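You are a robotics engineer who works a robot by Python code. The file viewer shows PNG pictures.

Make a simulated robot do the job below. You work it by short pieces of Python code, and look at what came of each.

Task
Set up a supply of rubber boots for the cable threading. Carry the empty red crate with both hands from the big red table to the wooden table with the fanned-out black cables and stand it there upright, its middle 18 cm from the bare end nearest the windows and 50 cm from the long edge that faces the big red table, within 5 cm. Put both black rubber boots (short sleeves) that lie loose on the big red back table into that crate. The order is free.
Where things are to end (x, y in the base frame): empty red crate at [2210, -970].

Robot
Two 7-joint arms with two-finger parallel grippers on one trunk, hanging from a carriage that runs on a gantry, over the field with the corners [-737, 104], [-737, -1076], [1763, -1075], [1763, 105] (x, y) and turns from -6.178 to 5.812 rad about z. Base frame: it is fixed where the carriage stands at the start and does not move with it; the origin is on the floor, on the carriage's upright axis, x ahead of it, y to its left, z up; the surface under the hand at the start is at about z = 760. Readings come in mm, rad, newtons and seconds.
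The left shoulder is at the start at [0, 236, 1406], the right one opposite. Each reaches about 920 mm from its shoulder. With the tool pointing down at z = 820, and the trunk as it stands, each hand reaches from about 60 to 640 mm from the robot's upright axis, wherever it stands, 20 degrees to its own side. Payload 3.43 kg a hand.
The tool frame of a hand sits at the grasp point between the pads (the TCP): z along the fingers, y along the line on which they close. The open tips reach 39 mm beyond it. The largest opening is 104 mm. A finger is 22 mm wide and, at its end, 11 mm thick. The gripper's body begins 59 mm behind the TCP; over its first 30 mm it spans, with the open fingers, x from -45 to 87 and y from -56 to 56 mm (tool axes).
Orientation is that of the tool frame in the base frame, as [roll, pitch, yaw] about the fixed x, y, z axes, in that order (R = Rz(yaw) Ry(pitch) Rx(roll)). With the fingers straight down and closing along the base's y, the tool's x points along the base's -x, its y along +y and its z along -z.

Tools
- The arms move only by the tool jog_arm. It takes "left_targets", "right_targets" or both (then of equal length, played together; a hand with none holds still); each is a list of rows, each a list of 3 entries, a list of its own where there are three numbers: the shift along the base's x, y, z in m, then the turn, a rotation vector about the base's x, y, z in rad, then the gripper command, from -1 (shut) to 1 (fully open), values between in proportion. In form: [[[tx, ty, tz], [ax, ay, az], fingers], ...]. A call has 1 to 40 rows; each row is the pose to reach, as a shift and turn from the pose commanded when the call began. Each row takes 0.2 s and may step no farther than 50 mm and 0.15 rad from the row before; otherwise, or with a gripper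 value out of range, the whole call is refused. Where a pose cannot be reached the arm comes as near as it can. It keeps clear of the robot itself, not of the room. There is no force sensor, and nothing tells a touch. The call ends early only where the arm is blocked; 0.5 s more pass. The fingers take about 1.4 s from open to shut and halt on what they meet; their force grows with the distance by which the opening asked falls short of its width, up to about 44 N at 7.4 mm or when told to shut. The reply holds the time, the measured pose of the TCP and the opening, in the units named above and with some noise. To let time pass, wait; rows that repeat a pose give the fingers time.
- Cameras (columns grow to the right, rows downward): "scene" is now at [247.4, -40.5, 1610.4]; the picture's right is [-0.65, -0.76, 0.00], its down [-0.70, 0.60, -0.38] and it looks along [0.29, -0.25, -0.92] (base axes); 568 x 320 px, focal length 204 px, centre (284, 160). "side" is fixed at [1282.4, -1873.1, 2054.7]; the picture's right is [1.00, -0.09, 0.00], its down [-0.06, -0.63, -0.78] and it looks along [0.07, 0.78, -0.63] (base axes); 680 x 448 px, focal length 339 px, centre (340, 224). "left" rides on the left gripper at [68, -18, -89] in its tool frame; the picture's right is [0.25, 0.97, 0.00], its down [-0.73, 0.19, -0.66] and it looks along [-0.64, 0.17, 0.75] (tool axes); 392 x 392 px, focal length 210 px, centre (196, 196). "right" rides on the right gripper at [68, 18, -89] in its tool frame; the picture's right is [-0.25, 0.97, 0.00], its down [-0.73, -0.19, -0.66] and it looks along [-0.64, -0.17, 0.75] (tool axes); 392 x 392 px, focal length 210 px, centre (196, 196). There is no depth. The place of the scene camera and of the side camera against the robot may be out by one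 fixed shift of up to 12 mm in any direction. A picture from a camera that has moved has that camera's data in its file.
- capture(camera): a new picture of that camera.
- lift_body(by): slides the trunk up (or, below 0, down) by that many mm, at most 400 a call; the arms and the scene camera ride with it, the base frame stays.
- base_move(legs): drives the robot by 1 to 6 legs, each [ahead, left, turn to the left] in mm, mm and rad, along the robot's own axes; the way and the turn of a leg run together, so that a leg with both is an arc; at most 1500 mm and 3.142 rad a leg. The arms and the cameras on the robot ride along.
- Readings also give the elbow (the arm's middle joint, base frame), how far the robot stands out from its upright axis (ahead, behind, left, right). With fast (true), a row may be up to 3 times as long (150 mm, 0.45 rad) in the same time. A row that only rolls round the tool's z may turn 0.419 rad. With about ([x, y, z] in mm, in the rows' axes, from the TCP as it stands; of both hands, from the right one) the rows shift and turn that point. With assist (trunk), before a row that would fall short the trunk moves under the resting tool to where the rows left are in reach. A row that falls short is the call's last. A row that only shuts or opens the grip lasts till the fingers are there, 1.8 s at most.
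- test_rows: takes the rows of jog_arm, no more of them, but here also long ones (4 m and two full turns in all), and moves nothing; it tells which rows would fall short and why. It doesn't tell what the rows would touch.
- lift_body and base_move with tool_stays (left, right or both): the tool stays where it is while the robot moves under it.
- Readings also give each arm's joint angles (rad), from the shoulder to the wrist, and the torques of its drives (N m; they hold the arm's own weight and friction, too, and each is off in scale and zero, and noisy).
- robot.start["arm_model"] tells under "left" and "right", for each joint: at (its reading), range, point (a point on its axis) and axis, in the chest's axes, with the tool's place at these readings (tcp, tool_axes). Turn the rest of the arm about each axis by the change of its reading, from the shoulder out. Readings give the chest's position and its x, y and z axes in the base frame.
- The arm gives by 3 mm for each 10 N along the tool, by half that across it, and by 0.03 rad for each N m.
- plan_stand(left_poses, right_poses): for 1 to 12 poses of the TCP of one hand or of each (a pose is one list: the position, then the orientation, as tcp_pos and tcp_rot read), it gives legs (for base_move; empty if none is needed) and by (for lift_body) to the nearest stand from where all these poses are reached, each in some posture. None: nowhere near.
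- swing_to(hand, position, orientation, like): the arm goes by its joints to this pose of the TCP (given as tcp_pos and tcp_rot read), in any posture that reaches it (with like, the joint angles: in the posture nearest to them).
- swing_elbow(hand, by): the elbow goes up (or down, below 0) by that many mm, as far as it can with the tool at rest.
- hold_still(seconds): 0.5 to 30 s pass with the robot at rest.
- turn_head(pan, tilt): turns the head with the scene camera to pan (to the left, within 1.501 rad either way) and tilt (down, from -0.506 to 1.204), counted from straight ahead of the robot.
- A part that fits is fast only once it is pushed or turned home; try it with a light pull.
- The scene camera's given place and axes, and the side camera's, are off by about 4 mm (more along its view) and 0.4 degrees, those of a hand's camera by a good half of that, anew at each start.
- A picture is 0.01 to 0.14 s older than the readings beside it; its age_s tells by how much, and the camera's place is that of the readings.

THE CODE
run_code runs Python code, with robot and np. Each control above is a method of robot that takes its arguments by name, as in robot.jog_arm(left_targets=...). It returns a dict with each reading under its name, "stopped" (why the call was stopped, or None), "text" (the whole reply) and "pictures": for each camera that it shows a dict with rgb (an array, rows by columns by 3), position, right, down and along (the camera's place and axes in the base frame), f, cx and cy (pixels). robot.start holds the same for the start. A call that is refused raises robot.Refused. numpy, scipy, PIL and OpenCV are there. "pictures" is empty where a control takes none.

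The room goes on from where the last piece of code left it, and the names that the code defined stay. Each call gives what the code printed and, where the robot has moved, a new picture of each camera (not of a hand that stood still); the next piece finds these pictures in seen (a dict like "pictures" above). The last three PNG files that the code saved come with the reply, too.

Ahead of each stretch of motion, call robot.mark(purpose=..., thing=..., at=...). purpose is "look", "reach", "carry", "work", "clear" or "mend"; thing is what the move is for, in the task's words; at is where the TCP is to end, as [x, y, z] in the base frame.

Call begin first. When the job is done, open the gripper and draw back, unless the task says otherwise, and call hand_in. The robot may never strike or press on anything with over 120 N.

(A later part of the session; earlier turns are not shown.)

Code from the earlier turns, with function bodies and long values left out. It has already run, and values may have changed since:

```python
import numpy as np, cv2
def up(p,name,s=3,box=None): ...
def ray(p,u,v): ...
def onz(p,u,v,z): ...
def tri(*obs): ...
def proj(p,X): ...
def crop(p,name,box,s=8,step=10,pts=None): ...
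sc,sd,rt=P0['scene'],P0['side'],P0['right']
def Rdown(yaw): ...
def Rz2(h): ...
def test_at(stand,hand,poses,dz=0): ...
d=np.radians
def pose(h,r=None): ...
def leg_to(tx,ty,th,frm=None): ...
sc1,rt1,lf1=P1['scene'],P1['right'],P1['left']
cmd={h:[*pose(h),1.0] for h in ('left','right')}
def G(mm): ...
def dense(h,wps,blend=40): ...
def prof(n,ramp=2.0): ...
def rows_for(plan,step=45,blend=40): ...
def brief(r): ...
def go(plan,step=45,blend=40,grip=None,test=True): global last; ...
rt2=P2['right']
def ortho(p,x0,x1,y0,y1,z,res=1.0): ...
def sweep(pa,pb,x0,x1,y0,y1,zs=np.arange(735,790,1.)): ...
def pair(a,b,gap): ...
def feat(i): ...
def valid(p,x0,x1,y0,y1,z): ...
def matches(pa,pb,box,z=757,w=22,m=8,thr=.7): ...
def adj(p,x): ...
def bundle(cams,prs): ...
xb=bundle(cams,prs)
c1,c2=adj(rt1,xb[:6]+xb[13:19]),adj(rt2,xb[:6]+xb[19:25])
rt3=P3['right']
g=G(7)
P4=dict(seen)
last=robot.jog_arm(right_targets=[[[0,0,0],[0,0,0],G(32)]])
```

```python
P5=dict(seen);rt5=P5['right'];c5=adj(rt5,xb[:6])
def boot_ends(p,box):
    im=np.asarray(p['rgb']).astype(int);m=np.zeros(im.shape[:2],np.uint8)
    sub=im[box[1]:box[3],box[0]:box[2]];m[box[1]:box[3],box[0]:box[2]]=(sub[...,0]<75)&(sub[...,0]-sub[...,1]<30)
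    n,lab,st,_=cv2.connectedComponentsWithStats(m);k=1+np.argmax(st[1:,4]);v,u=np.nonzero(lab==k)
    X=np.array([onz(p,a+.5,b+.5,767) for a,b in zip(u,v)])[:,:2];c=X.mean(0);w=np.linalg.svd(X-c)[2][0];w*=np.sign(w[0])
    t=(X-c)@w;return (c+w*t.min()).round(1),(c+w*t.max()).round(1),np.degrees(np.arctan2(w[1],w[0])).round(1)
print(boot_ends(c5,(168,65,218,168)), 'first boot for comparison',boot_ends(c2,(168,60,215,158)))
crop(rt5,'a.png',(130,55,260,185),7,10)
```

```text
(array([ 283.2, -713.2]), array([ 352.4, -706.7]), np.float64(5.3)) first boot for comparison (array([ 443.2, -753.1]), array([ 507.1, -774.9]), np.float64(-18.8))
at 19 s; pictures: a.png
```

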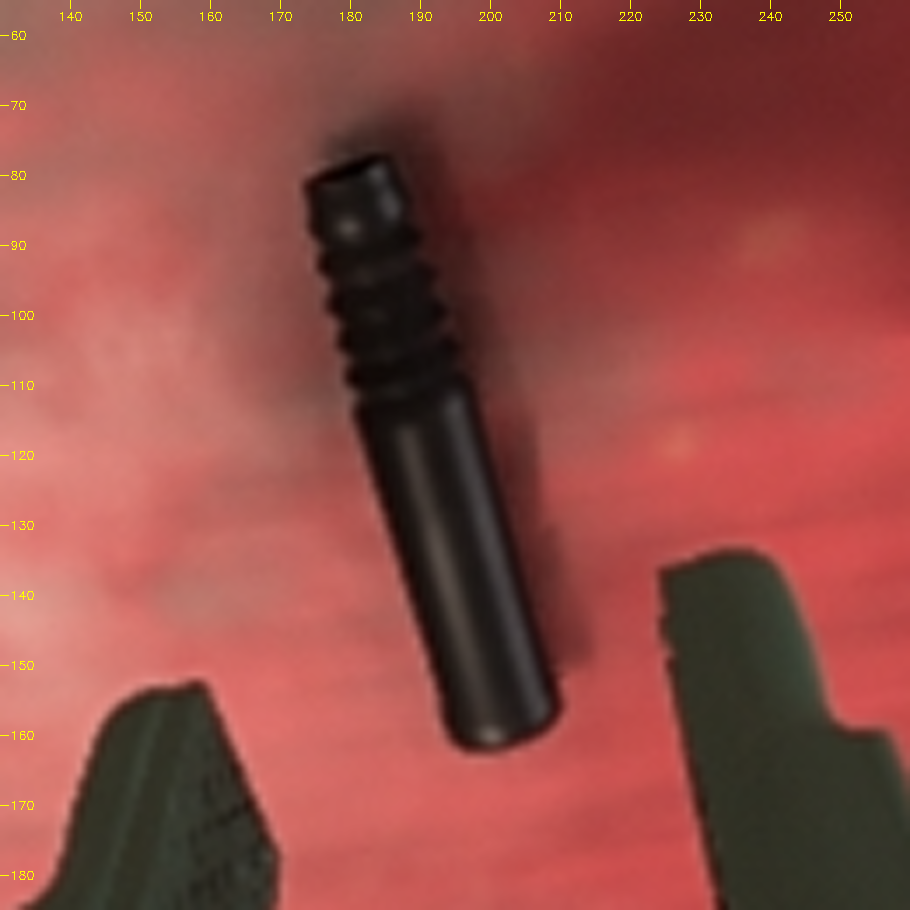

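```python
print('boot in crate',onz(P5['scene'],219,210.5,773).round(),onz(P5['scene'],233.5,216,773).round())
go({'right':[([322.5,-709.5,783],Rdown(d(5.3)),G(28))]},step=25,grip=G(7))
```

```text
boot in crate [ 556. -100.  773.] [ 515. -150.  773.]
t 20.6 stopped None
left [360.3, 103.8, 1085.2] [3.14, 0.001, -2.791] gap 103.9 q [0.25, -0.454, 1.133, 1.365, 1.904, 2.798, 1.655] tau [0.29, 10.43, 14.73, 7.52, 0.27, 0.01, 0.21] elbow [71.1, -95.4, 1163.1]
right [323.9, -710.7, 783.0] [3.141, 0.0, -3.045] gap 14.2 q [1.126, -0.698, 0.143, 1.869, 2.679, 1.567, 1.808] tau [-1.42, 0.2, 6.44, 8.25, 0.27, -0.03, 0.07] elbow [71.8, -463.4, 1128.7]
base [104.2, -349.7, 0.353] chest [101.4, -350.5, 1409.9]
at 21 s; pictures: scene, right, side
```

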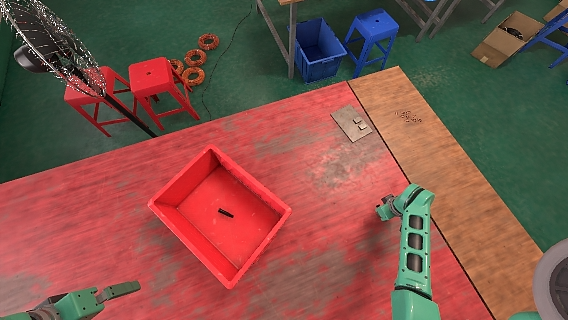

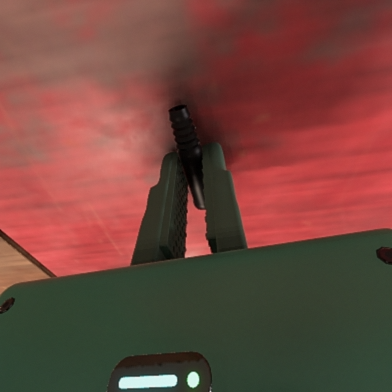

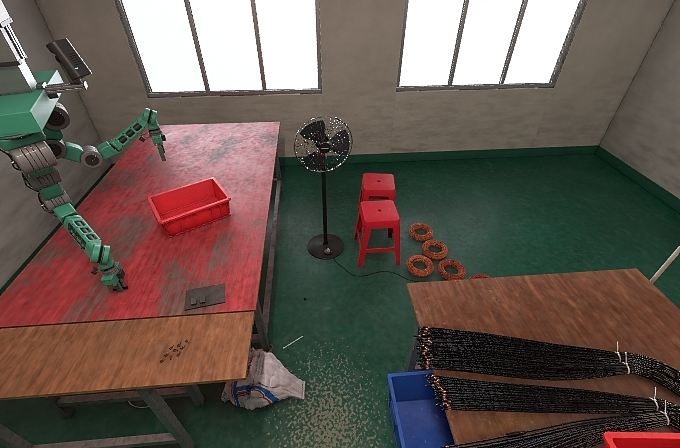

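```python
robot.mark(purpose='carry',thing='black rubber boot',at=[562,-162,794])
go({'right':[([322.5,-709.5,880],Rdown(d(5.3)),g),([410,-500,975],Rdown(d(18)),g),([562,-162,975],Rdown(d(40)),g),([562,-162,794],Rdown(d(40)),g)]},step=46,blend=70)
```

```text
t 25.5 stopped None
left [360.5, 104.1, 1085.4] [3.14, 0.001, -2.791] gap 103.9 q [0.25, -0.461, 1.154, 1.356, 1.894, 2.81, 1.644] tau [0.46, 10.45, 15.05, 7.78, 0.2, -0.04, 0.13] elbow [69.2, -97.1, 1160.9]
right [561.4, -161.2, 796.8] [-3.139, -0.002, -2.443] gap 7.7 q [-0.475, 0.616, -0.058, 0.712, 2.698, 1.517, 2.826] tau [-0.39, 21.17, 15.39, 9.43, 0.05, -0.06, 0.03] elbow [325.3, -417.6, 1155.6]
base [104.2, -349.7, 0.353] chest [99.6, -349.9, 1405.5]
at 25 s; pictures: scene, right, side
```

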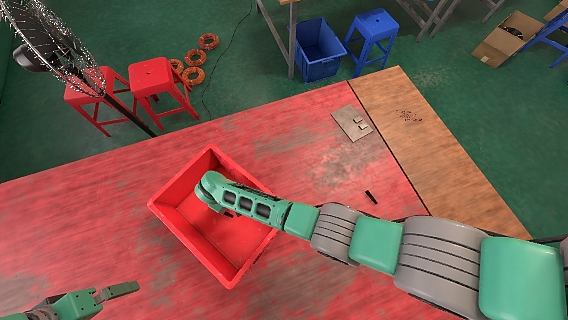

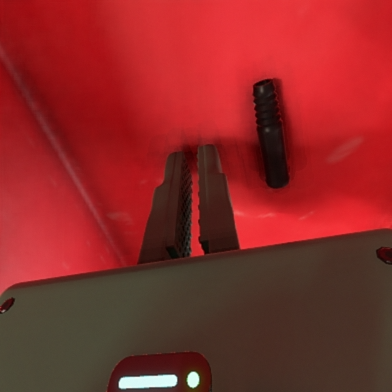

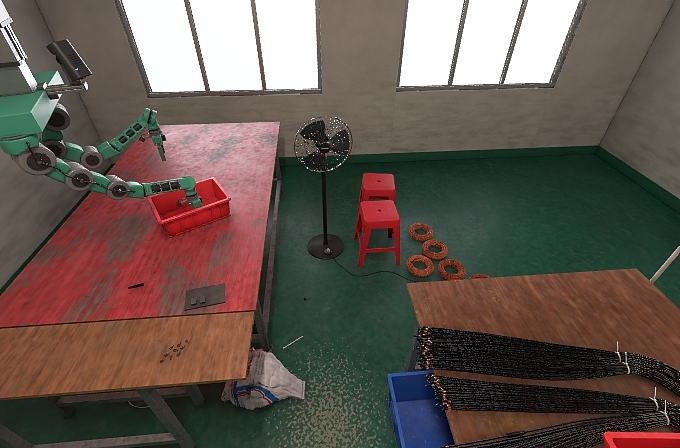

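```python
P7=dict(seen)
crop(P7['scene'],'a.png',(350,178,395,215),18,5)
crop(P7['side'],'b.png',(115,272,160,300),18,5)
cams=[rt,rt1,rt2,rt3,rt5];box=(200,950,-1100,-250)
prs={(i,j):matches(cams[i],cams[j],box,z=758) for i in range(5) for j in range(i+1,5)}
print({k:len(v) for k,v in prs.items()})
xb2=bundle(cams,{k:v for k,v in prs.items() if v})
crop(P4['right'],'c.png',(130,80,260,270),6,10)
```

```text
{(0, 1): 262, (0, 2): 25, (0, 3): 3, (0, 4): 11, (1, 2): 29, (1, 3): 3, (1, 4): 4, (2, 3): 6, (2, 4): 12, (3, 4): 2}
[-3.000000e-04 -1.000000e-04  7.000000e-04  1.220000e-01 -1.685400e+00
 -1.344800e+00  7.570668e+02] [1.4000e-03 1.5000e-03 1.7000e-03 1.2859e+00 2.0962e+00 2.2011e+00
 2.8478e+00] 0.6984122117556001
at 25 s; pictures: a.png, b.png, c.png
```

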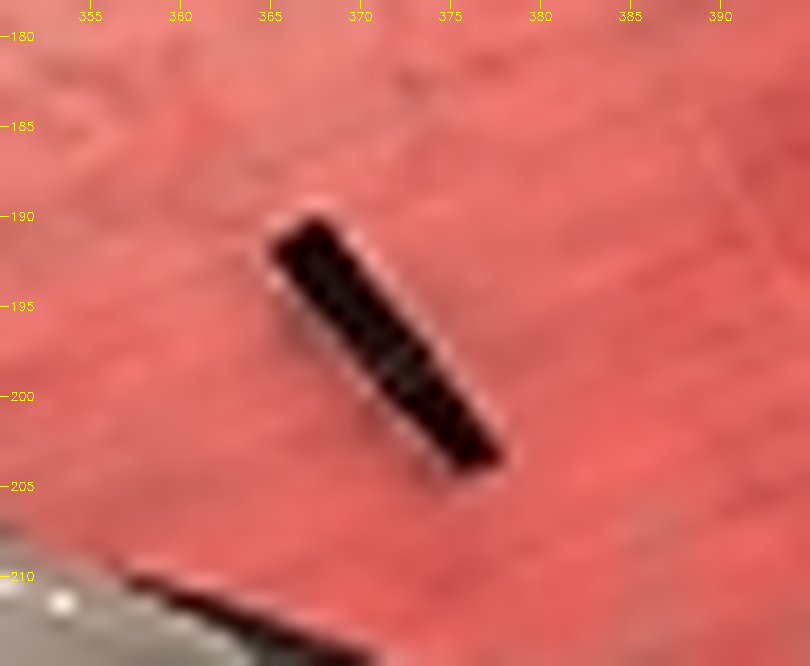

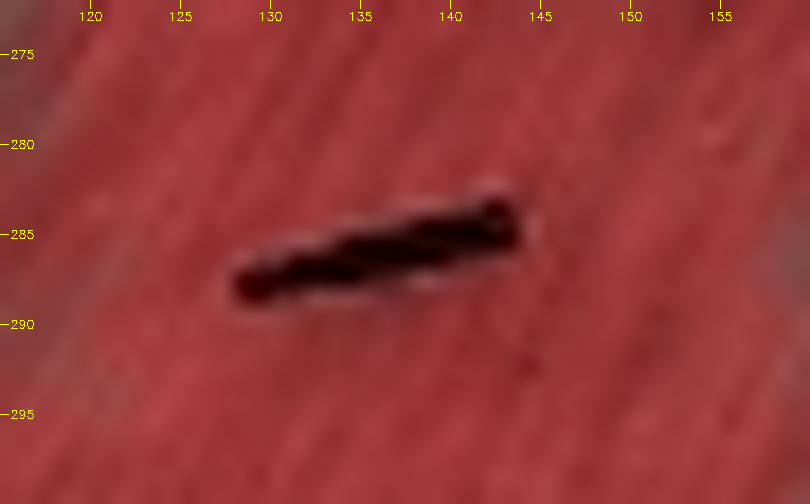

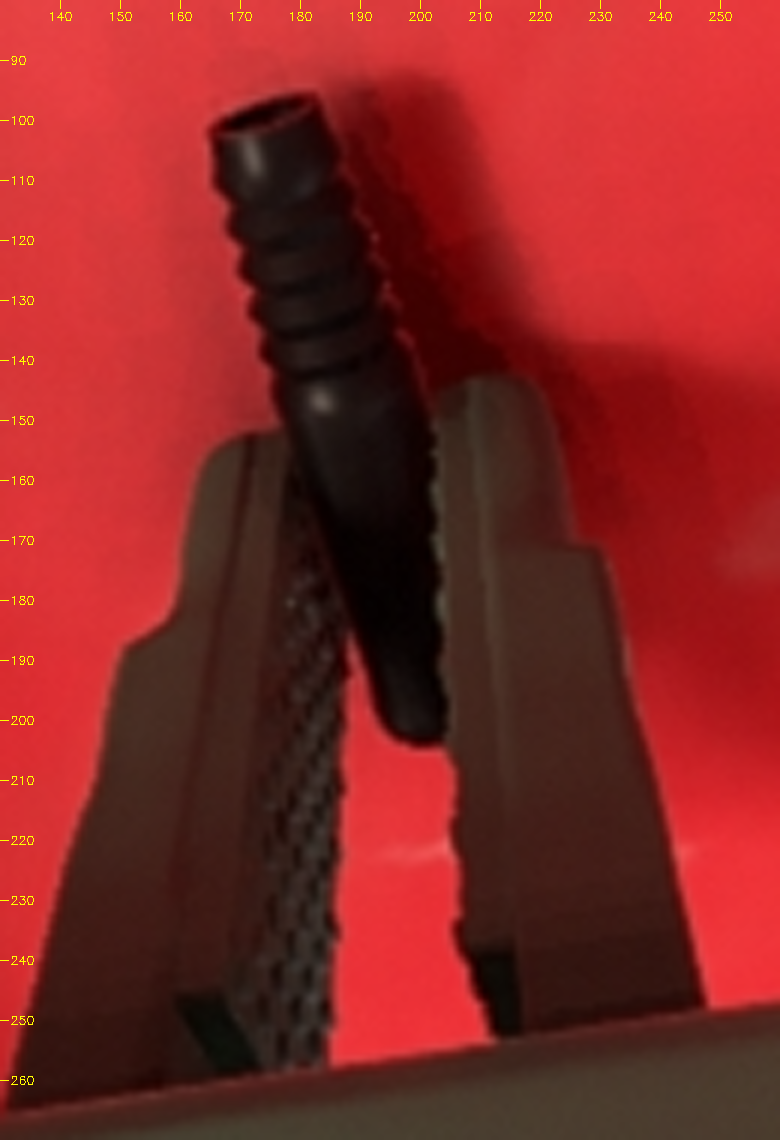

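```python
a=onz(P7['scene'],366.4,191,767)+[0,6,0];b=onz(P7['scene'],376.8,204,767)+[0,6,0]
cb=b+.6*(a-b);yb=np.arctan2(*(a-b)[1::-1]);print(a,b,cb,np.degrees(yb))
def G(mm): return round(float(np.clip(mm/52-1,-1,1)),4)
_rows_for=rows_for
def rows_for(plan,step=45,blend=40):
    out=_rows_for(plan,step,blend)
    for h,w in plan.items():
        for r_ in out[h+'_targets']: r_[2]=w[-1][2]   # one steady finger command per move
    return out
robot.mark(purpose='mend',thing='black rubber boot',at=[float(cb[0]),float(cb[1]),779])
go({'right':[([562,-162,985],Rdown(d(40)),G(28)),([460,-480,975],Rdown(d(24)),G(28)),([cb[0],cb[1],890],Rdown(yb),G(28)),([cb[0],cb[1],825],Rdown(yb),G(28))]},step=46,blend=70)
```

```text
[ 419.53064937 -694.60264849  767.        ] [ 356.59627536 -707.87721016  767.        ] [ 394.35689976 -699.91247316  767.        ] 11.910642038838358
t 29.9 stopped None
left [360.6, 104.2, 1085.4] [3.14, 0.001, -2.791] gap 103.9 q [0.25, -0.461, 1.154, 1.354, 1.894, 2.81, 1.644] tau [0.11, 10.15, 15.42, 7.12, 0.27, 0.04, 0.23] elbow [69.2, -97.1, 1160.9]
right [393.9, -703.0, 822.9] [3.141, -0.002, -2.933] gap 27.7 q [0.902, -0.616, 0.209, 1.883, 2.587, 1.782, 1.827] tau [-1.21, 2.18, 8.63, 10.29, -0.01, -0.16, 0.1] elbow [78.2, -511.4, 1110.5]
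base [104.2, -349.6, 0.353] chest [99.7, -349.9, 1405.5]
at 30 s; pictures: scene, right, side
```

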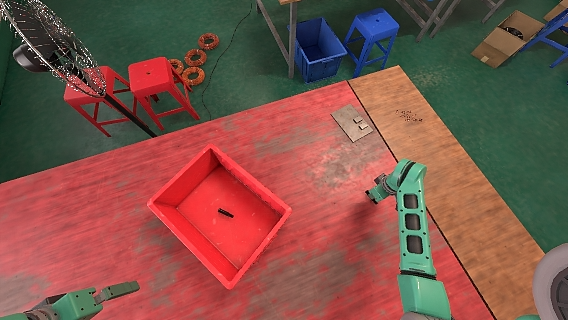

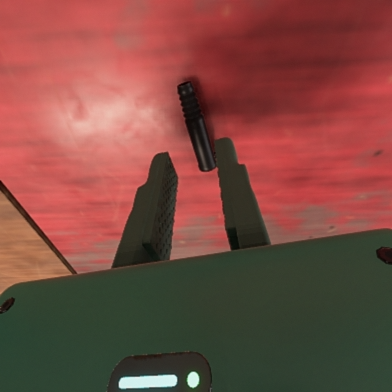

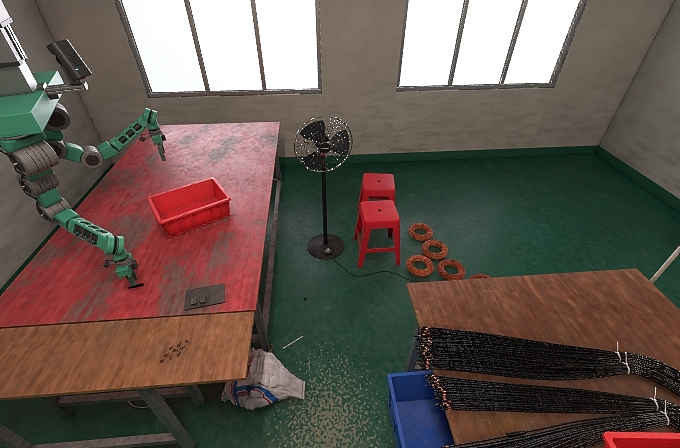

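```python
P8=dict(seen);rt8=P8['right'];c8=adj(rt8,xb2[:6])
crop(rt8,'a.png',(130,60,260,190),7,10)
print(rt8['position'],boot_ends(c8,(170,70,214,176)))
print(onz(c8,184,85,765).round(1),onz(c8,207.5,166,765).round(1))
```

```text
[ 324.7 -698.5  913.7] (array([ 355.5, -707.1]), array([ 422. , -691.6]), np.float64(13.1))
[ 357.  -707.6  765. ] [ 419.3 -693.2  765. ]
at 30 s; pictures: a.png
```

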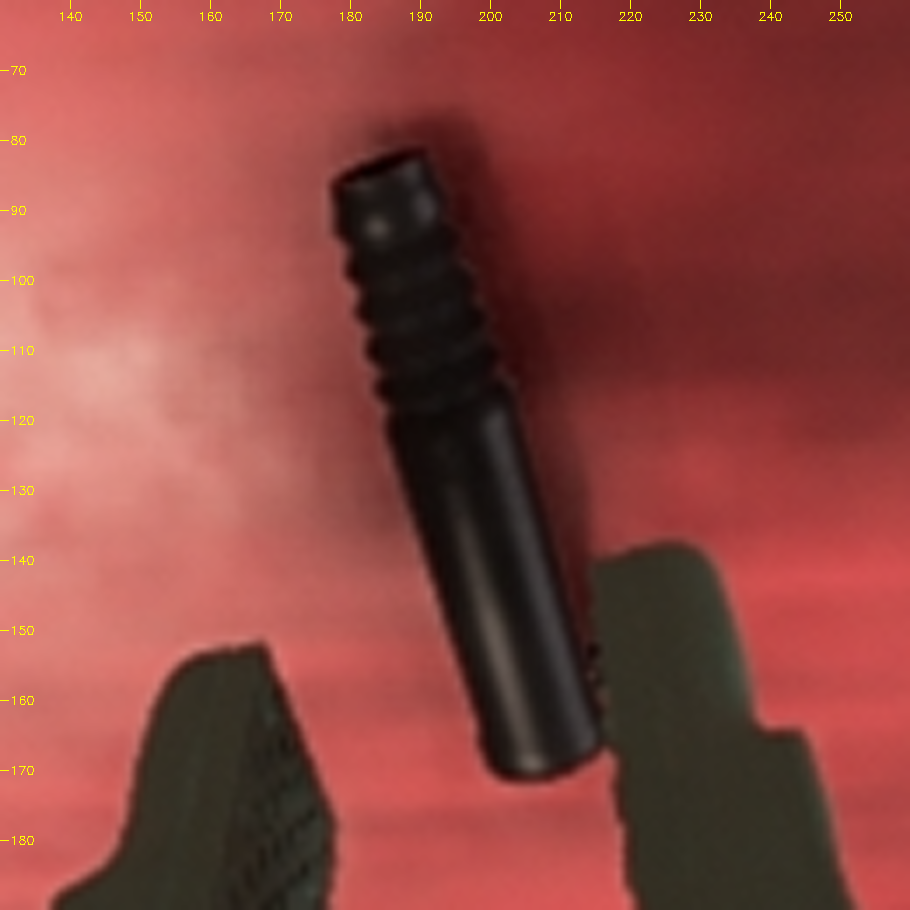

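```python
go({'right':[([395.6,-698.7,779.5],Rdown(d(13)),G(28))]},step=20,grip=G(10))
P9=last['pictures']
crop(P9['right'],'a.png',(130,80,260,270),6,10)
```

```text
t 32.1 stopped None
left [360.4, 104.2, 1085.2] [3.14, 0.001, -2.791] gap 103.9 q [0.25, -0.461, 1.152, 1.354, 1.894, 2.81, 1.644] tau [0.26, 10.57, 14.95, 7.82, 0.25, 0.06, 0.03] elbow [69.2, -97.1, 1160.9]
right [396.3, -700.8, 782.6] [3.141, 0.0, -2.918] gap 15.3 q [0.89, -0.555, 0.161, 1.777, 2.644, 1.655, 1.88] tau [-0.48, 2.79, 6.57, 6.47, 0.12, -0.95, 0.01] elbow [85.4, -514.6, 1103.7]
base [104.3, -349.6, 0.353] chest [99.6, -349.9, 1405.4]
Traceback (most recent call last):
  File "code26", line 4, in <module>
    crop(P9['right'],'a.png',(130,80,260,270),6,10)
         ~~^^^^^^^^^
KeyError: 'right'
at 32 s; pictures: scene, right, side
```

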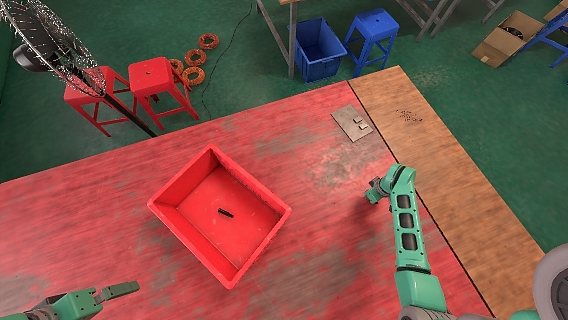

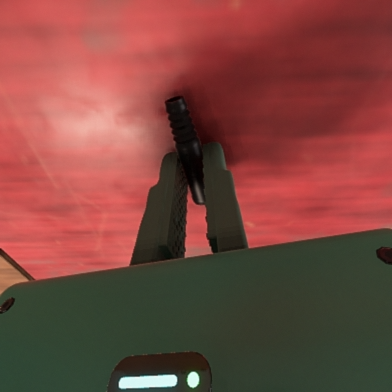

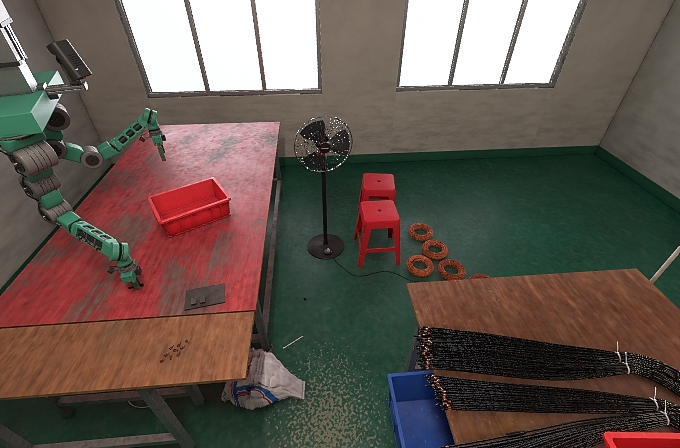

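```python
P9=dict(seen)
g=G(10)
robot.mark(purpose='carry',thing='black rubber boot',at=[562,-162,794])
go({'right':[([395.6,-698.7,830],Rdown(d(13)),g)]},step=25)
if last['right_finger_gap']>14.6:
    go({'right':[([400,-690,890],Rdown(d(14)),g),([460,-490,975],Rdown(d(24)),g),([562,-162,975],Rdown(d(40)),g),([562,-162,794],Rdown(d(40)),g)]},step=42,blend=70)
```

```text
t 33.4 stopped None
left [360.5, 104.2, 1085.5] [3.14, 0.001, -2.791] gap 103.9 q [0.25, -0.461, 1.154, 1.354, 1.894, 2.81, 1.644] tau [-0.11, 10.71, 14.7, 7.3, 0.2, 0.0, 0.1] elbow [69.2, -97.1, 1160.9]
right [396.1, -699.1, 829.3] [3.141, 0.0, -2.918] gap 15.3 q [0.89, -0.623, 0.222, 1.894, 2.578, 1.801, 1.815] tau [-0.9, 3.22, 8.73, 9.74, 0.02, -0.18, 0.1] elbow [79.6, -508.4, 1107.7]
base [104.2, -349.6, 0.353] chest [99.6, -349.8, 1405.5]
t 38.1 stopped None
left [360.6, 104.2, 1085.4] [3.14, 0.001, -2.791] gap 103.9 q [0.25, -0.461, 1.154, 1.356, 1.894, 2.81, 1.644] tau [0.06, 11.05, 15.05, 7.44, 0.14, 0.03, 0.01] elbow [69.2, -97.1, 1160.9]
right [564.9, -163.6, 793.2] [-3.141, 0.0, -2.442] gap 14.8 q [-0.469, 0.625, -0.072, 0.712, 2.704, 1.503, 2.824] tau [-0.34, 21.32, 15.31, 9.65, 0.07, -0.08, 0.01] elbow [325.4, -418.3, 1157.6]
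base [104.2, -349.6, 0.353] chest [99.7, -349.8, 1405.5]
at 38 s; pictures: scene, right, side
```

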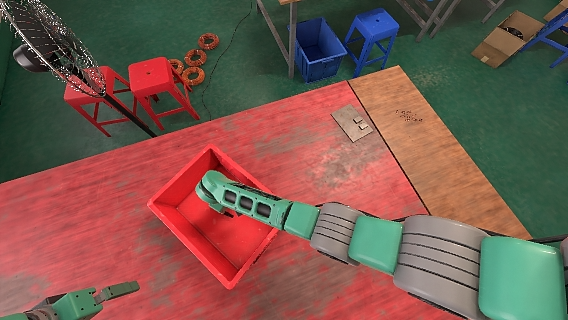

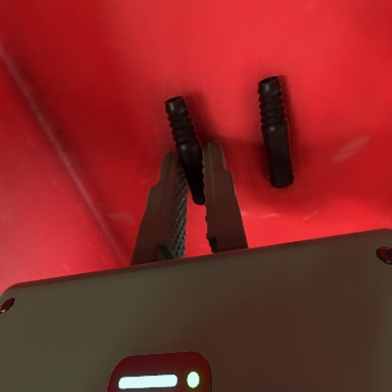

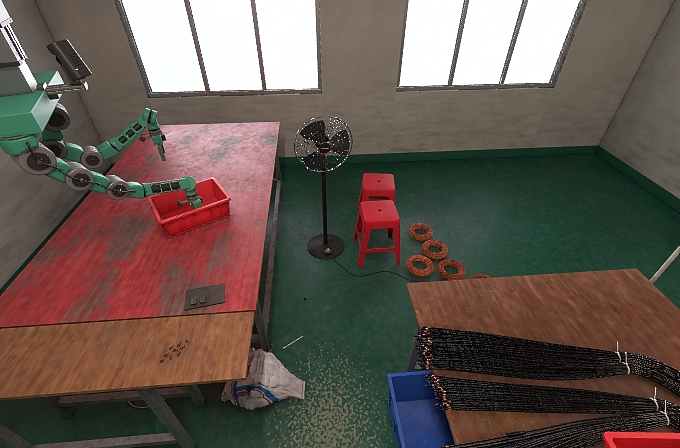

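```python
robot.mark(purpose='clear',thing='black rubber boot',at=[562,-162,975])
last=robot.jog_arm(right_targets=[[[0,0,0],[0,0,0],G(30)]]); cmd['right'][2]=G(30)
C=np.array([534,-138.]);yc=d(30.3);n=np.array([-np.sin(yc),np.cos(yc)]);u=np.array([np.cos(yc),np.sin(yc)])
gr=C-142*n;gl=C+142*n
robot.mark(purpose='reach',thing='empty red crate',at=[float(gr[0]),float(gr[1]),885])
rows=rows_for({'right':[([562,-162,975],Rdown(d(38)),G(56)),([*gr,970],Rdown(yc),G(56))],'left':[([*gl,1010],Rdown(yc),G(56)),([*gl,970],Rdown(yc),G(56))]},step=42,blend=45)
for r_ in rows['right_targets'][:2]: r_[2]=G(30)
t=robot.test_rows(**rows)['text'];print(t)
if 'every row is in reach' in t:
    last=robot.jog_arm(**rows);brief(last)
    cmd['right']=[np.array([*gr,970]),Rdown(yc),G(56)];cmd['left']=[np.array([*gl,970]),Rdown(yc),G(56)]
```

```text
every row is in reach
t 41.2 stopped None
left [462.6, -17.2, 970.0] [-3.14, -0.004, -2.613] gap 56.4 q [-0.101, -0.162, 0.654, 1.333, 2.297, 2.307, 2.576] tau [0.07, 12.68, 14.7, 8.33, 0.37, -0.07, 0.15] elbow [99.9, -108.9, 1127.6]
right [605.8, -261.0, 970.2] [-3.139, 0.0, -2.615] gap 55.5 q [-0.283, 0.253, 0.25, 1.314, 2.307, 2.286, 2.416] tau [-1.05, 19.06, 15.62, 9.99, -0.07, -0.18, 0.09] elbow [304.6, -484.6, 1131.8]
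base [104.2, -349.6, 0.353] chest [101.2, -350.8, 1410.8]
at 41 s; pictures: scene, right, left, side
```

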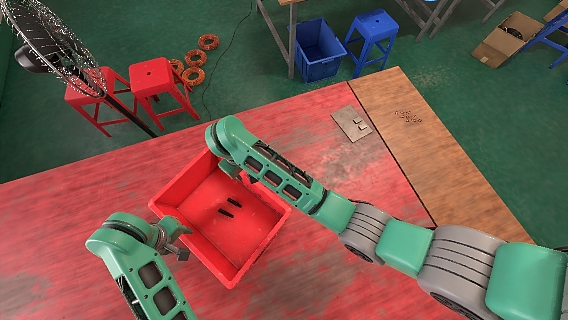

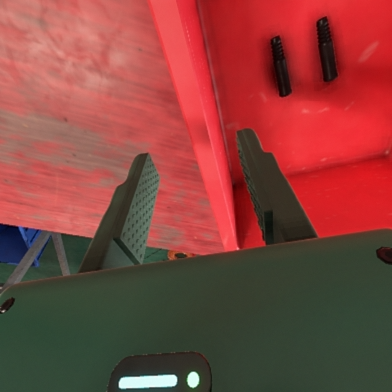

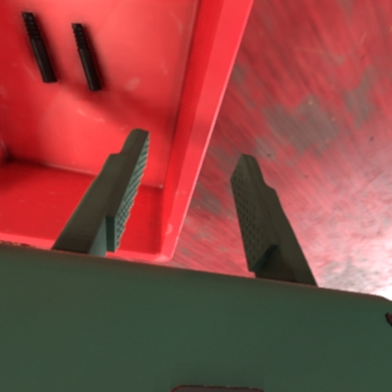

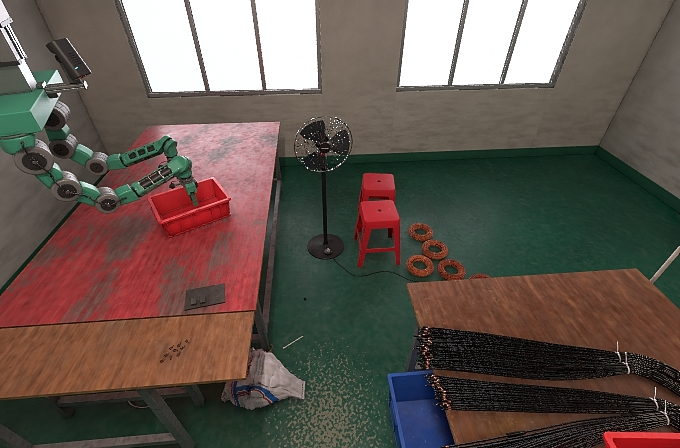

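```python
P10=dict(seen)
crop(P10['right'],'a.png',(120,0,280,260),4.5,10)
crop(P10['left'],'b.png',(120,0,280,270),4.5,10)
```

```text
at 41 s; pictures: a.png, b.png
```

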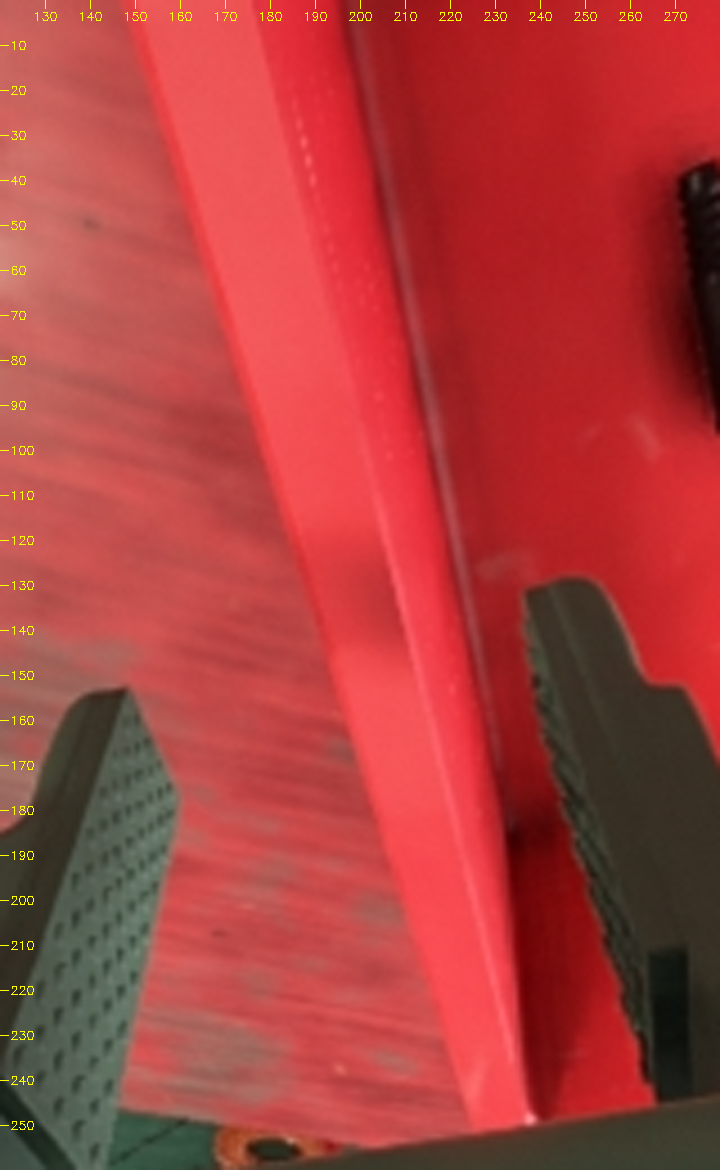

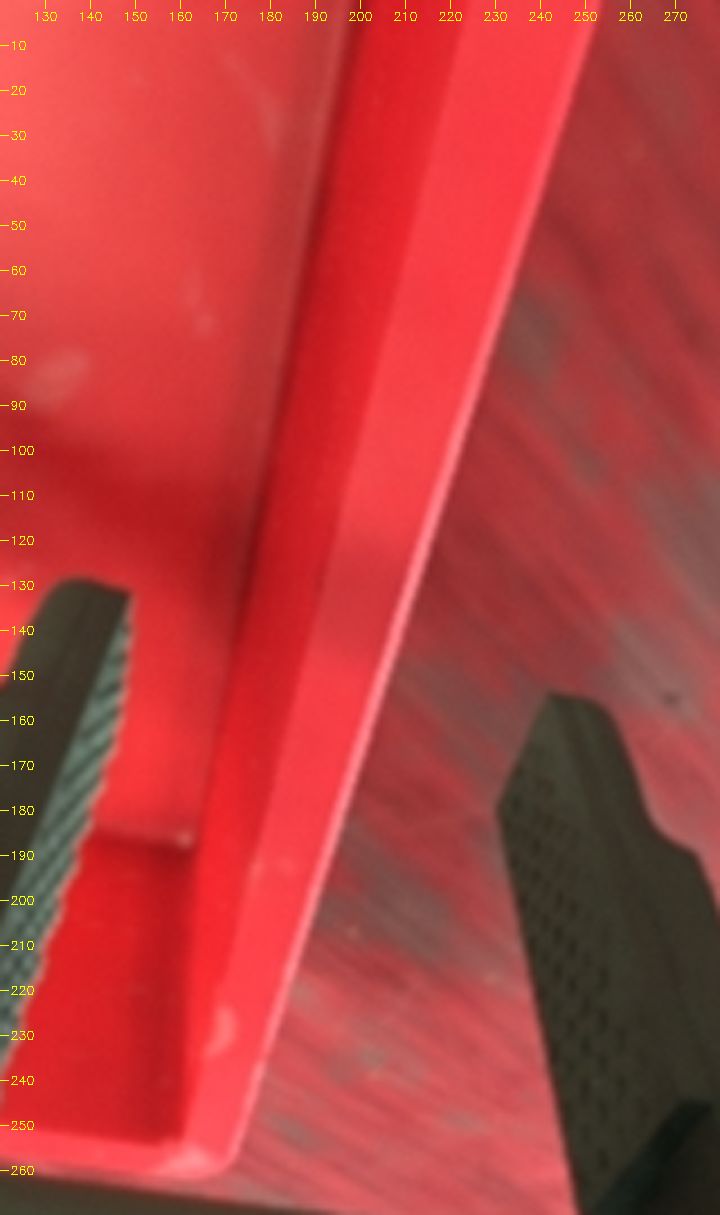

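```python
cr=adj(P10['right'],xb2[:6]);cl=P10['left']
def cc(X): return np.round([(X[:2]-C)@u,(X[:2]-C)@n],1)
for z in (900,908):
    print(z,'R outer',[cc(onz(cr,a,b,z)) for a,b in[(147,0),(176.5,100),(209,200),(224.5,250)]],'inner',[cc(onz(cr,a,b,z)) for a,b in[(176,0),(209,135),(230,220),(237.5,248)]])
    print(z,'L outer',[cc(onz(cl,a,b,z)) for a,b in[(254,0),(222,100),(190.5,200),(174.5,250)]],'inner',[cc(onz(cl,a,b,z)) for a,b in[(224,0),(198,100),(177,193),(160.5,254)]])
print('corner D',tri((cl,160.5,254.5),(lf1,100.5,206.5)),tri((cl,160.5,254.5),(sc1,153,202)))
print('corner B',tri((rt,214,200),(rt1,359,105)))
print('floor',cc(onz(cr,233.5,184.5,765)),cc(onz(cl,162,187.5,765)), cc(onz(cr,198,0,765)),cc(onz(cl,195,10,765)))
print('boots',tri((cr,276,37),(cl,79,25)),tri((cr,322,19),(cl,28,14)))
```

```text
900 R outer [array([ -81.3, -150.6]), array([ -26.5, -151.4]), array([  75.7, -149.7]), array([ 167.8, -149.2])] inner [array([ -77.1, -134.9]), array([   5.9, -134.3]), array([ 111.6, -133.3]), array([ 167.6, -132.1])]
900 L outer [array([-82. , 152.4]), array([-27. , 152.6]), array([ 74.1, 153.5]), array([165., 154.])] inner [array([-77.7, 136. ]), array([-22.6, 135.7]), array([ 68.3, 138.2]), array([178.7, 137.6])]
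908 R outer [array([ -80.7, -149.4]), array([ -28.6, -150.1]), array([  68.5, -148.5]), array([ 156., -148.])] inner [array([ -76.7, -134.4]), array([   2.2, -133.9]), array([ 102.6, -132.9]), array([ 155.8, -131.7])]
908 L outer [array([-81.3, 150.9]), array([-29. , 151.1]), array([ 67., 152.]), array([153.4, 152.5])] inner [array([-77.2, 135.4]), array([-24.8, 135. ]), array([ 61.5, 137.4]), array([166.5, 136.9])]
corner D (array([620. ,  71.6, 900.6]), [0.6, 0.6]) (array([638. ,  83.8, 885.7]), [0.1, 0.1])
corner B (array([ 441.3, -347.4,  891.2]), [1.5, 1.5])
floor [ 171.8 -120. ] [176.3 122.6] [ -78.  -121.3] [-70.9 120.4]
boots (array([ 532.2, -169.4,  700.3]), [0.6, 0.6]) (array([ 514.5, -171.8,  819.2]), [2.8, 2.8])
at 41 s; pictures: none, as the robot has not moved
```

```python
gr=C-2*u-141*n;gl=C-2*u+142.5*n
robot.mark(purpose='reach',thing='empty red crate',at=[float(gr[0]),float(gr[1]),880])
go({'right':[([*gr,880],Rdown(yc),G(56))],'left':[([*gl,880],Rdown(yc),G(56))]},step=30,grip=-1.0)
```

```text
t 43.9 stopped None
left [459.5, -15.7, 879.4] [-3.119, -0.004, -2.61] gap 20.1 q [-0.087, -0.106, 0.464, 1.265, 2.512, 1.983, 2.759] tau [-1.17, 12.79, 14.12, 9.34, 0.32, -0.13, 0.11] elbow [91.2, -109.6, 1111.6]
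right [606.1, -262.5, 881.2] [3.123, 0.001, -2.612] gap 20.1 q [-0.276, 0.302, 0.108, 1.189, 2.525, 1.946, 2.604] tau [-2.57, 18.32, 15.37, 10.83, 0.08, -0.08, 0.13] elbow [298.9, -489.6, 1123.6]
base [104.3, -349.6, 0.353] chest [101.2, -350.8, 1410.8]
at 44 s; pictures: scene, right, left, side
```

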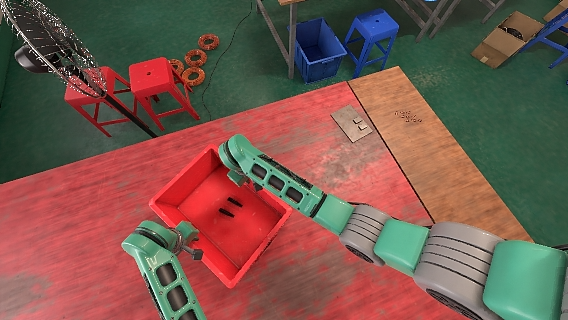

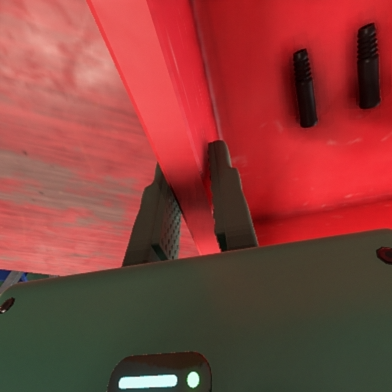

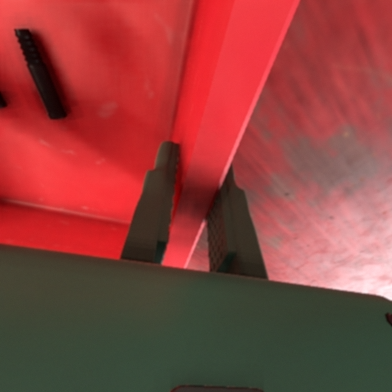

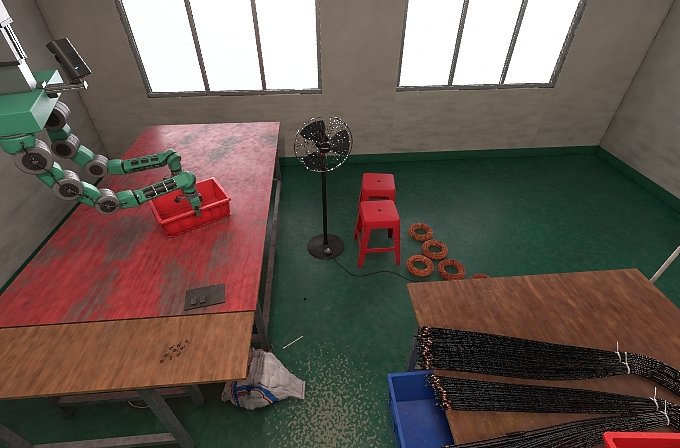

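```python
P11=dict(seen);grip_read=last
robot.mark(purpose='carry',thing='empty red crate',at=[2198,-1106,895])
go({'right':[([*gr,1010],Rdown(yc),-1.0)],'left':[([*gl,1010],Rdown(yc),-1.0)]},step=28)
```

```text
t 45.8 stopped None
left [459.3, -16.8, 1009.6] [-3.112, -0.004, -2.612] gap 19.3 q [-0.087, -0.183, 0.724, 1.374, 2.215, 2.466, 2.459] tau [-0.35, 15.39, 15.75, 8.64, -0.12, -0.12, 0.17] elbow [103.0, -109.7, 1132.8]
right [604.5, -264.7, 1008.5] [3.113, 0.0, -2.613] gap 20.1 q [-0.267, 0.23, 0.326, 1.346, 2.232, 2.443, 2.3] tau [-2.26, 20.3, 17.15, 10.88, -0.37, -0.32, 0.13] elbow [307.9, -482.9, 1135.3]
base [104.3, -349.6, 0.353] chest [101.0, -351.0, 1410.8]
at 46 s; pictures: scene, right, left, side
```

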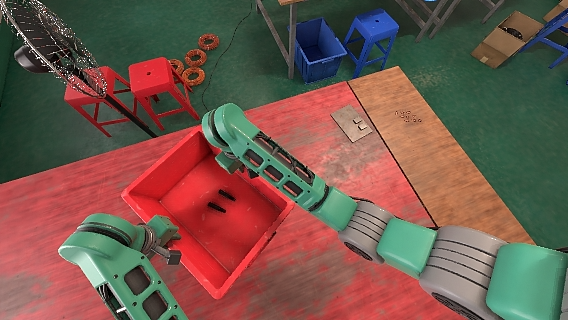

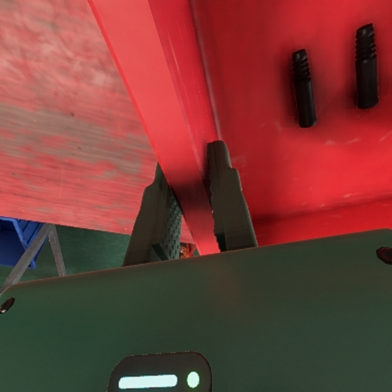

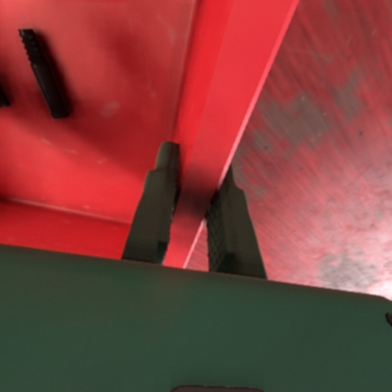

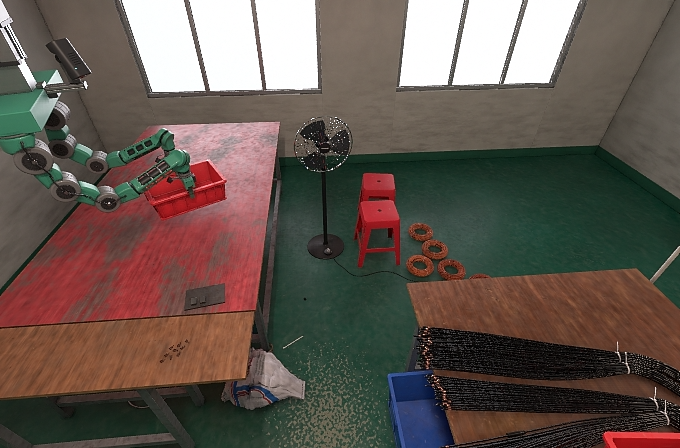

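```python
x,y,h=last['robot x, y, heading']
Cn=(pose('left')[0][:2]+pose('right')[0][:2])/2+2*u
rel=Rz2(-h)@(Cn-[x,y]);th=yc-h
h2=d(-4)-th;B=np.array([2210,-966])-Rz2(h2)@rel
L=leg_to(B[0],B[1],h2);legs=[[v/2 for v in L]]*2
print(rel,B,np.degrees(h2),legs)
before=last
last=robot.base_move(legs=legs);print(last['text'])
```

```text
[475.40570545  48.49465794] [1737.07282585 -897.42737733] -14.074589831881939 [[812.5949115988524, -322.1068915482471, -0.2993239667170275], [812.5949115988524, -322.1068915482471, -0.2993239667170275]]
time_s: 54.8
left_tcp_pos: [2229.3, -853.8, 1010.4]
left_tcp_rot: [-3.113, -0.006, 3.047]
left_finger_gap: 19.3
left_joint angles: [-0.086, -0.182, 0.726, 1.374, 2.215, 2.466, 2.457]
left_joint torques: [-1.25, 14.16, 15.9, 9.06, 0.22, -0.16, 0.19]
left_elbow: [1887.8, -715.4, 1134.5]
right_tcp_pos: [2204.2, -1137.6, 1010.5]
right_tcp_rot: [3.111, 0.0, 3.048]
right_finger_gap: 20.1
right_joint angles: [-0.269, 0.232, 0.326, 1.346, 2.234, 2.442, 2.302]
right_joint torques: [-2.65, 19.79, 17.23, 11.14, -0.25, -0.29, 0.12]
right_elbow: [1834.1, -1143.2, 1137.4]
trunk travel left (down, up): [-424.0, 216.0]
robot x, y, heading: [1741.6, -915.6, -0.267]
stands out: [566.0, 106.0, 313.0, 323.0]
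chest position: [1742.0, -915.6, 1410.4]
chest axes: [[0.9634, -0.2681, -0.0006], [0.2681, 0.9634, 0.0001], [0.0006, -0.0002, 1.0]]
head pan, tilt: [-0.707, 1.182]
at 55 s; pictures: scene, right, left, side
```

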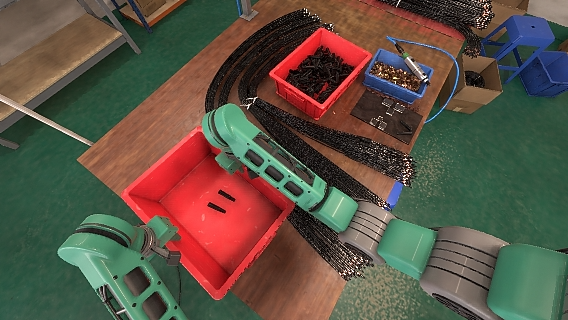

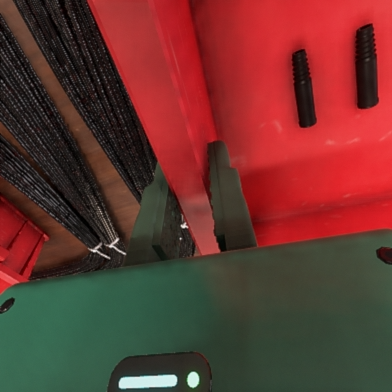

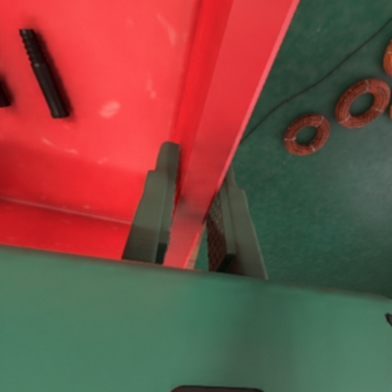

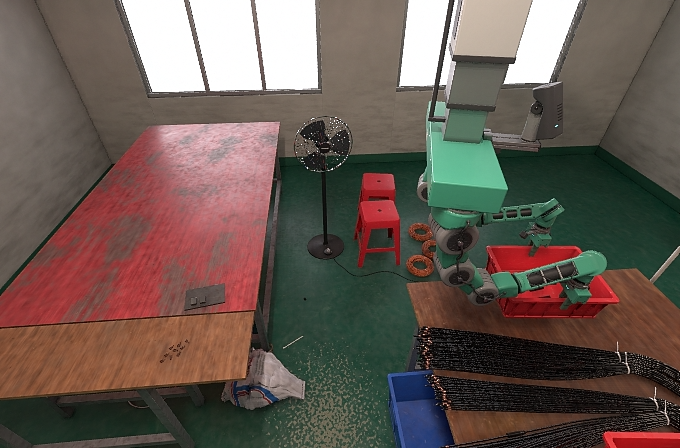

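```python
P12=dict(seen);s12=P12['scene']
crop(s12,'a.png',(60,60,420,320),4.5,20)
crop(P12['side'],'b.png',(390,230,680,400),5.5,20)
crop(P12['right'],'c.png',(0,120,230,300),6,10)
```

```text
at 55 s; pictures: a.png, b.png, c.png
```

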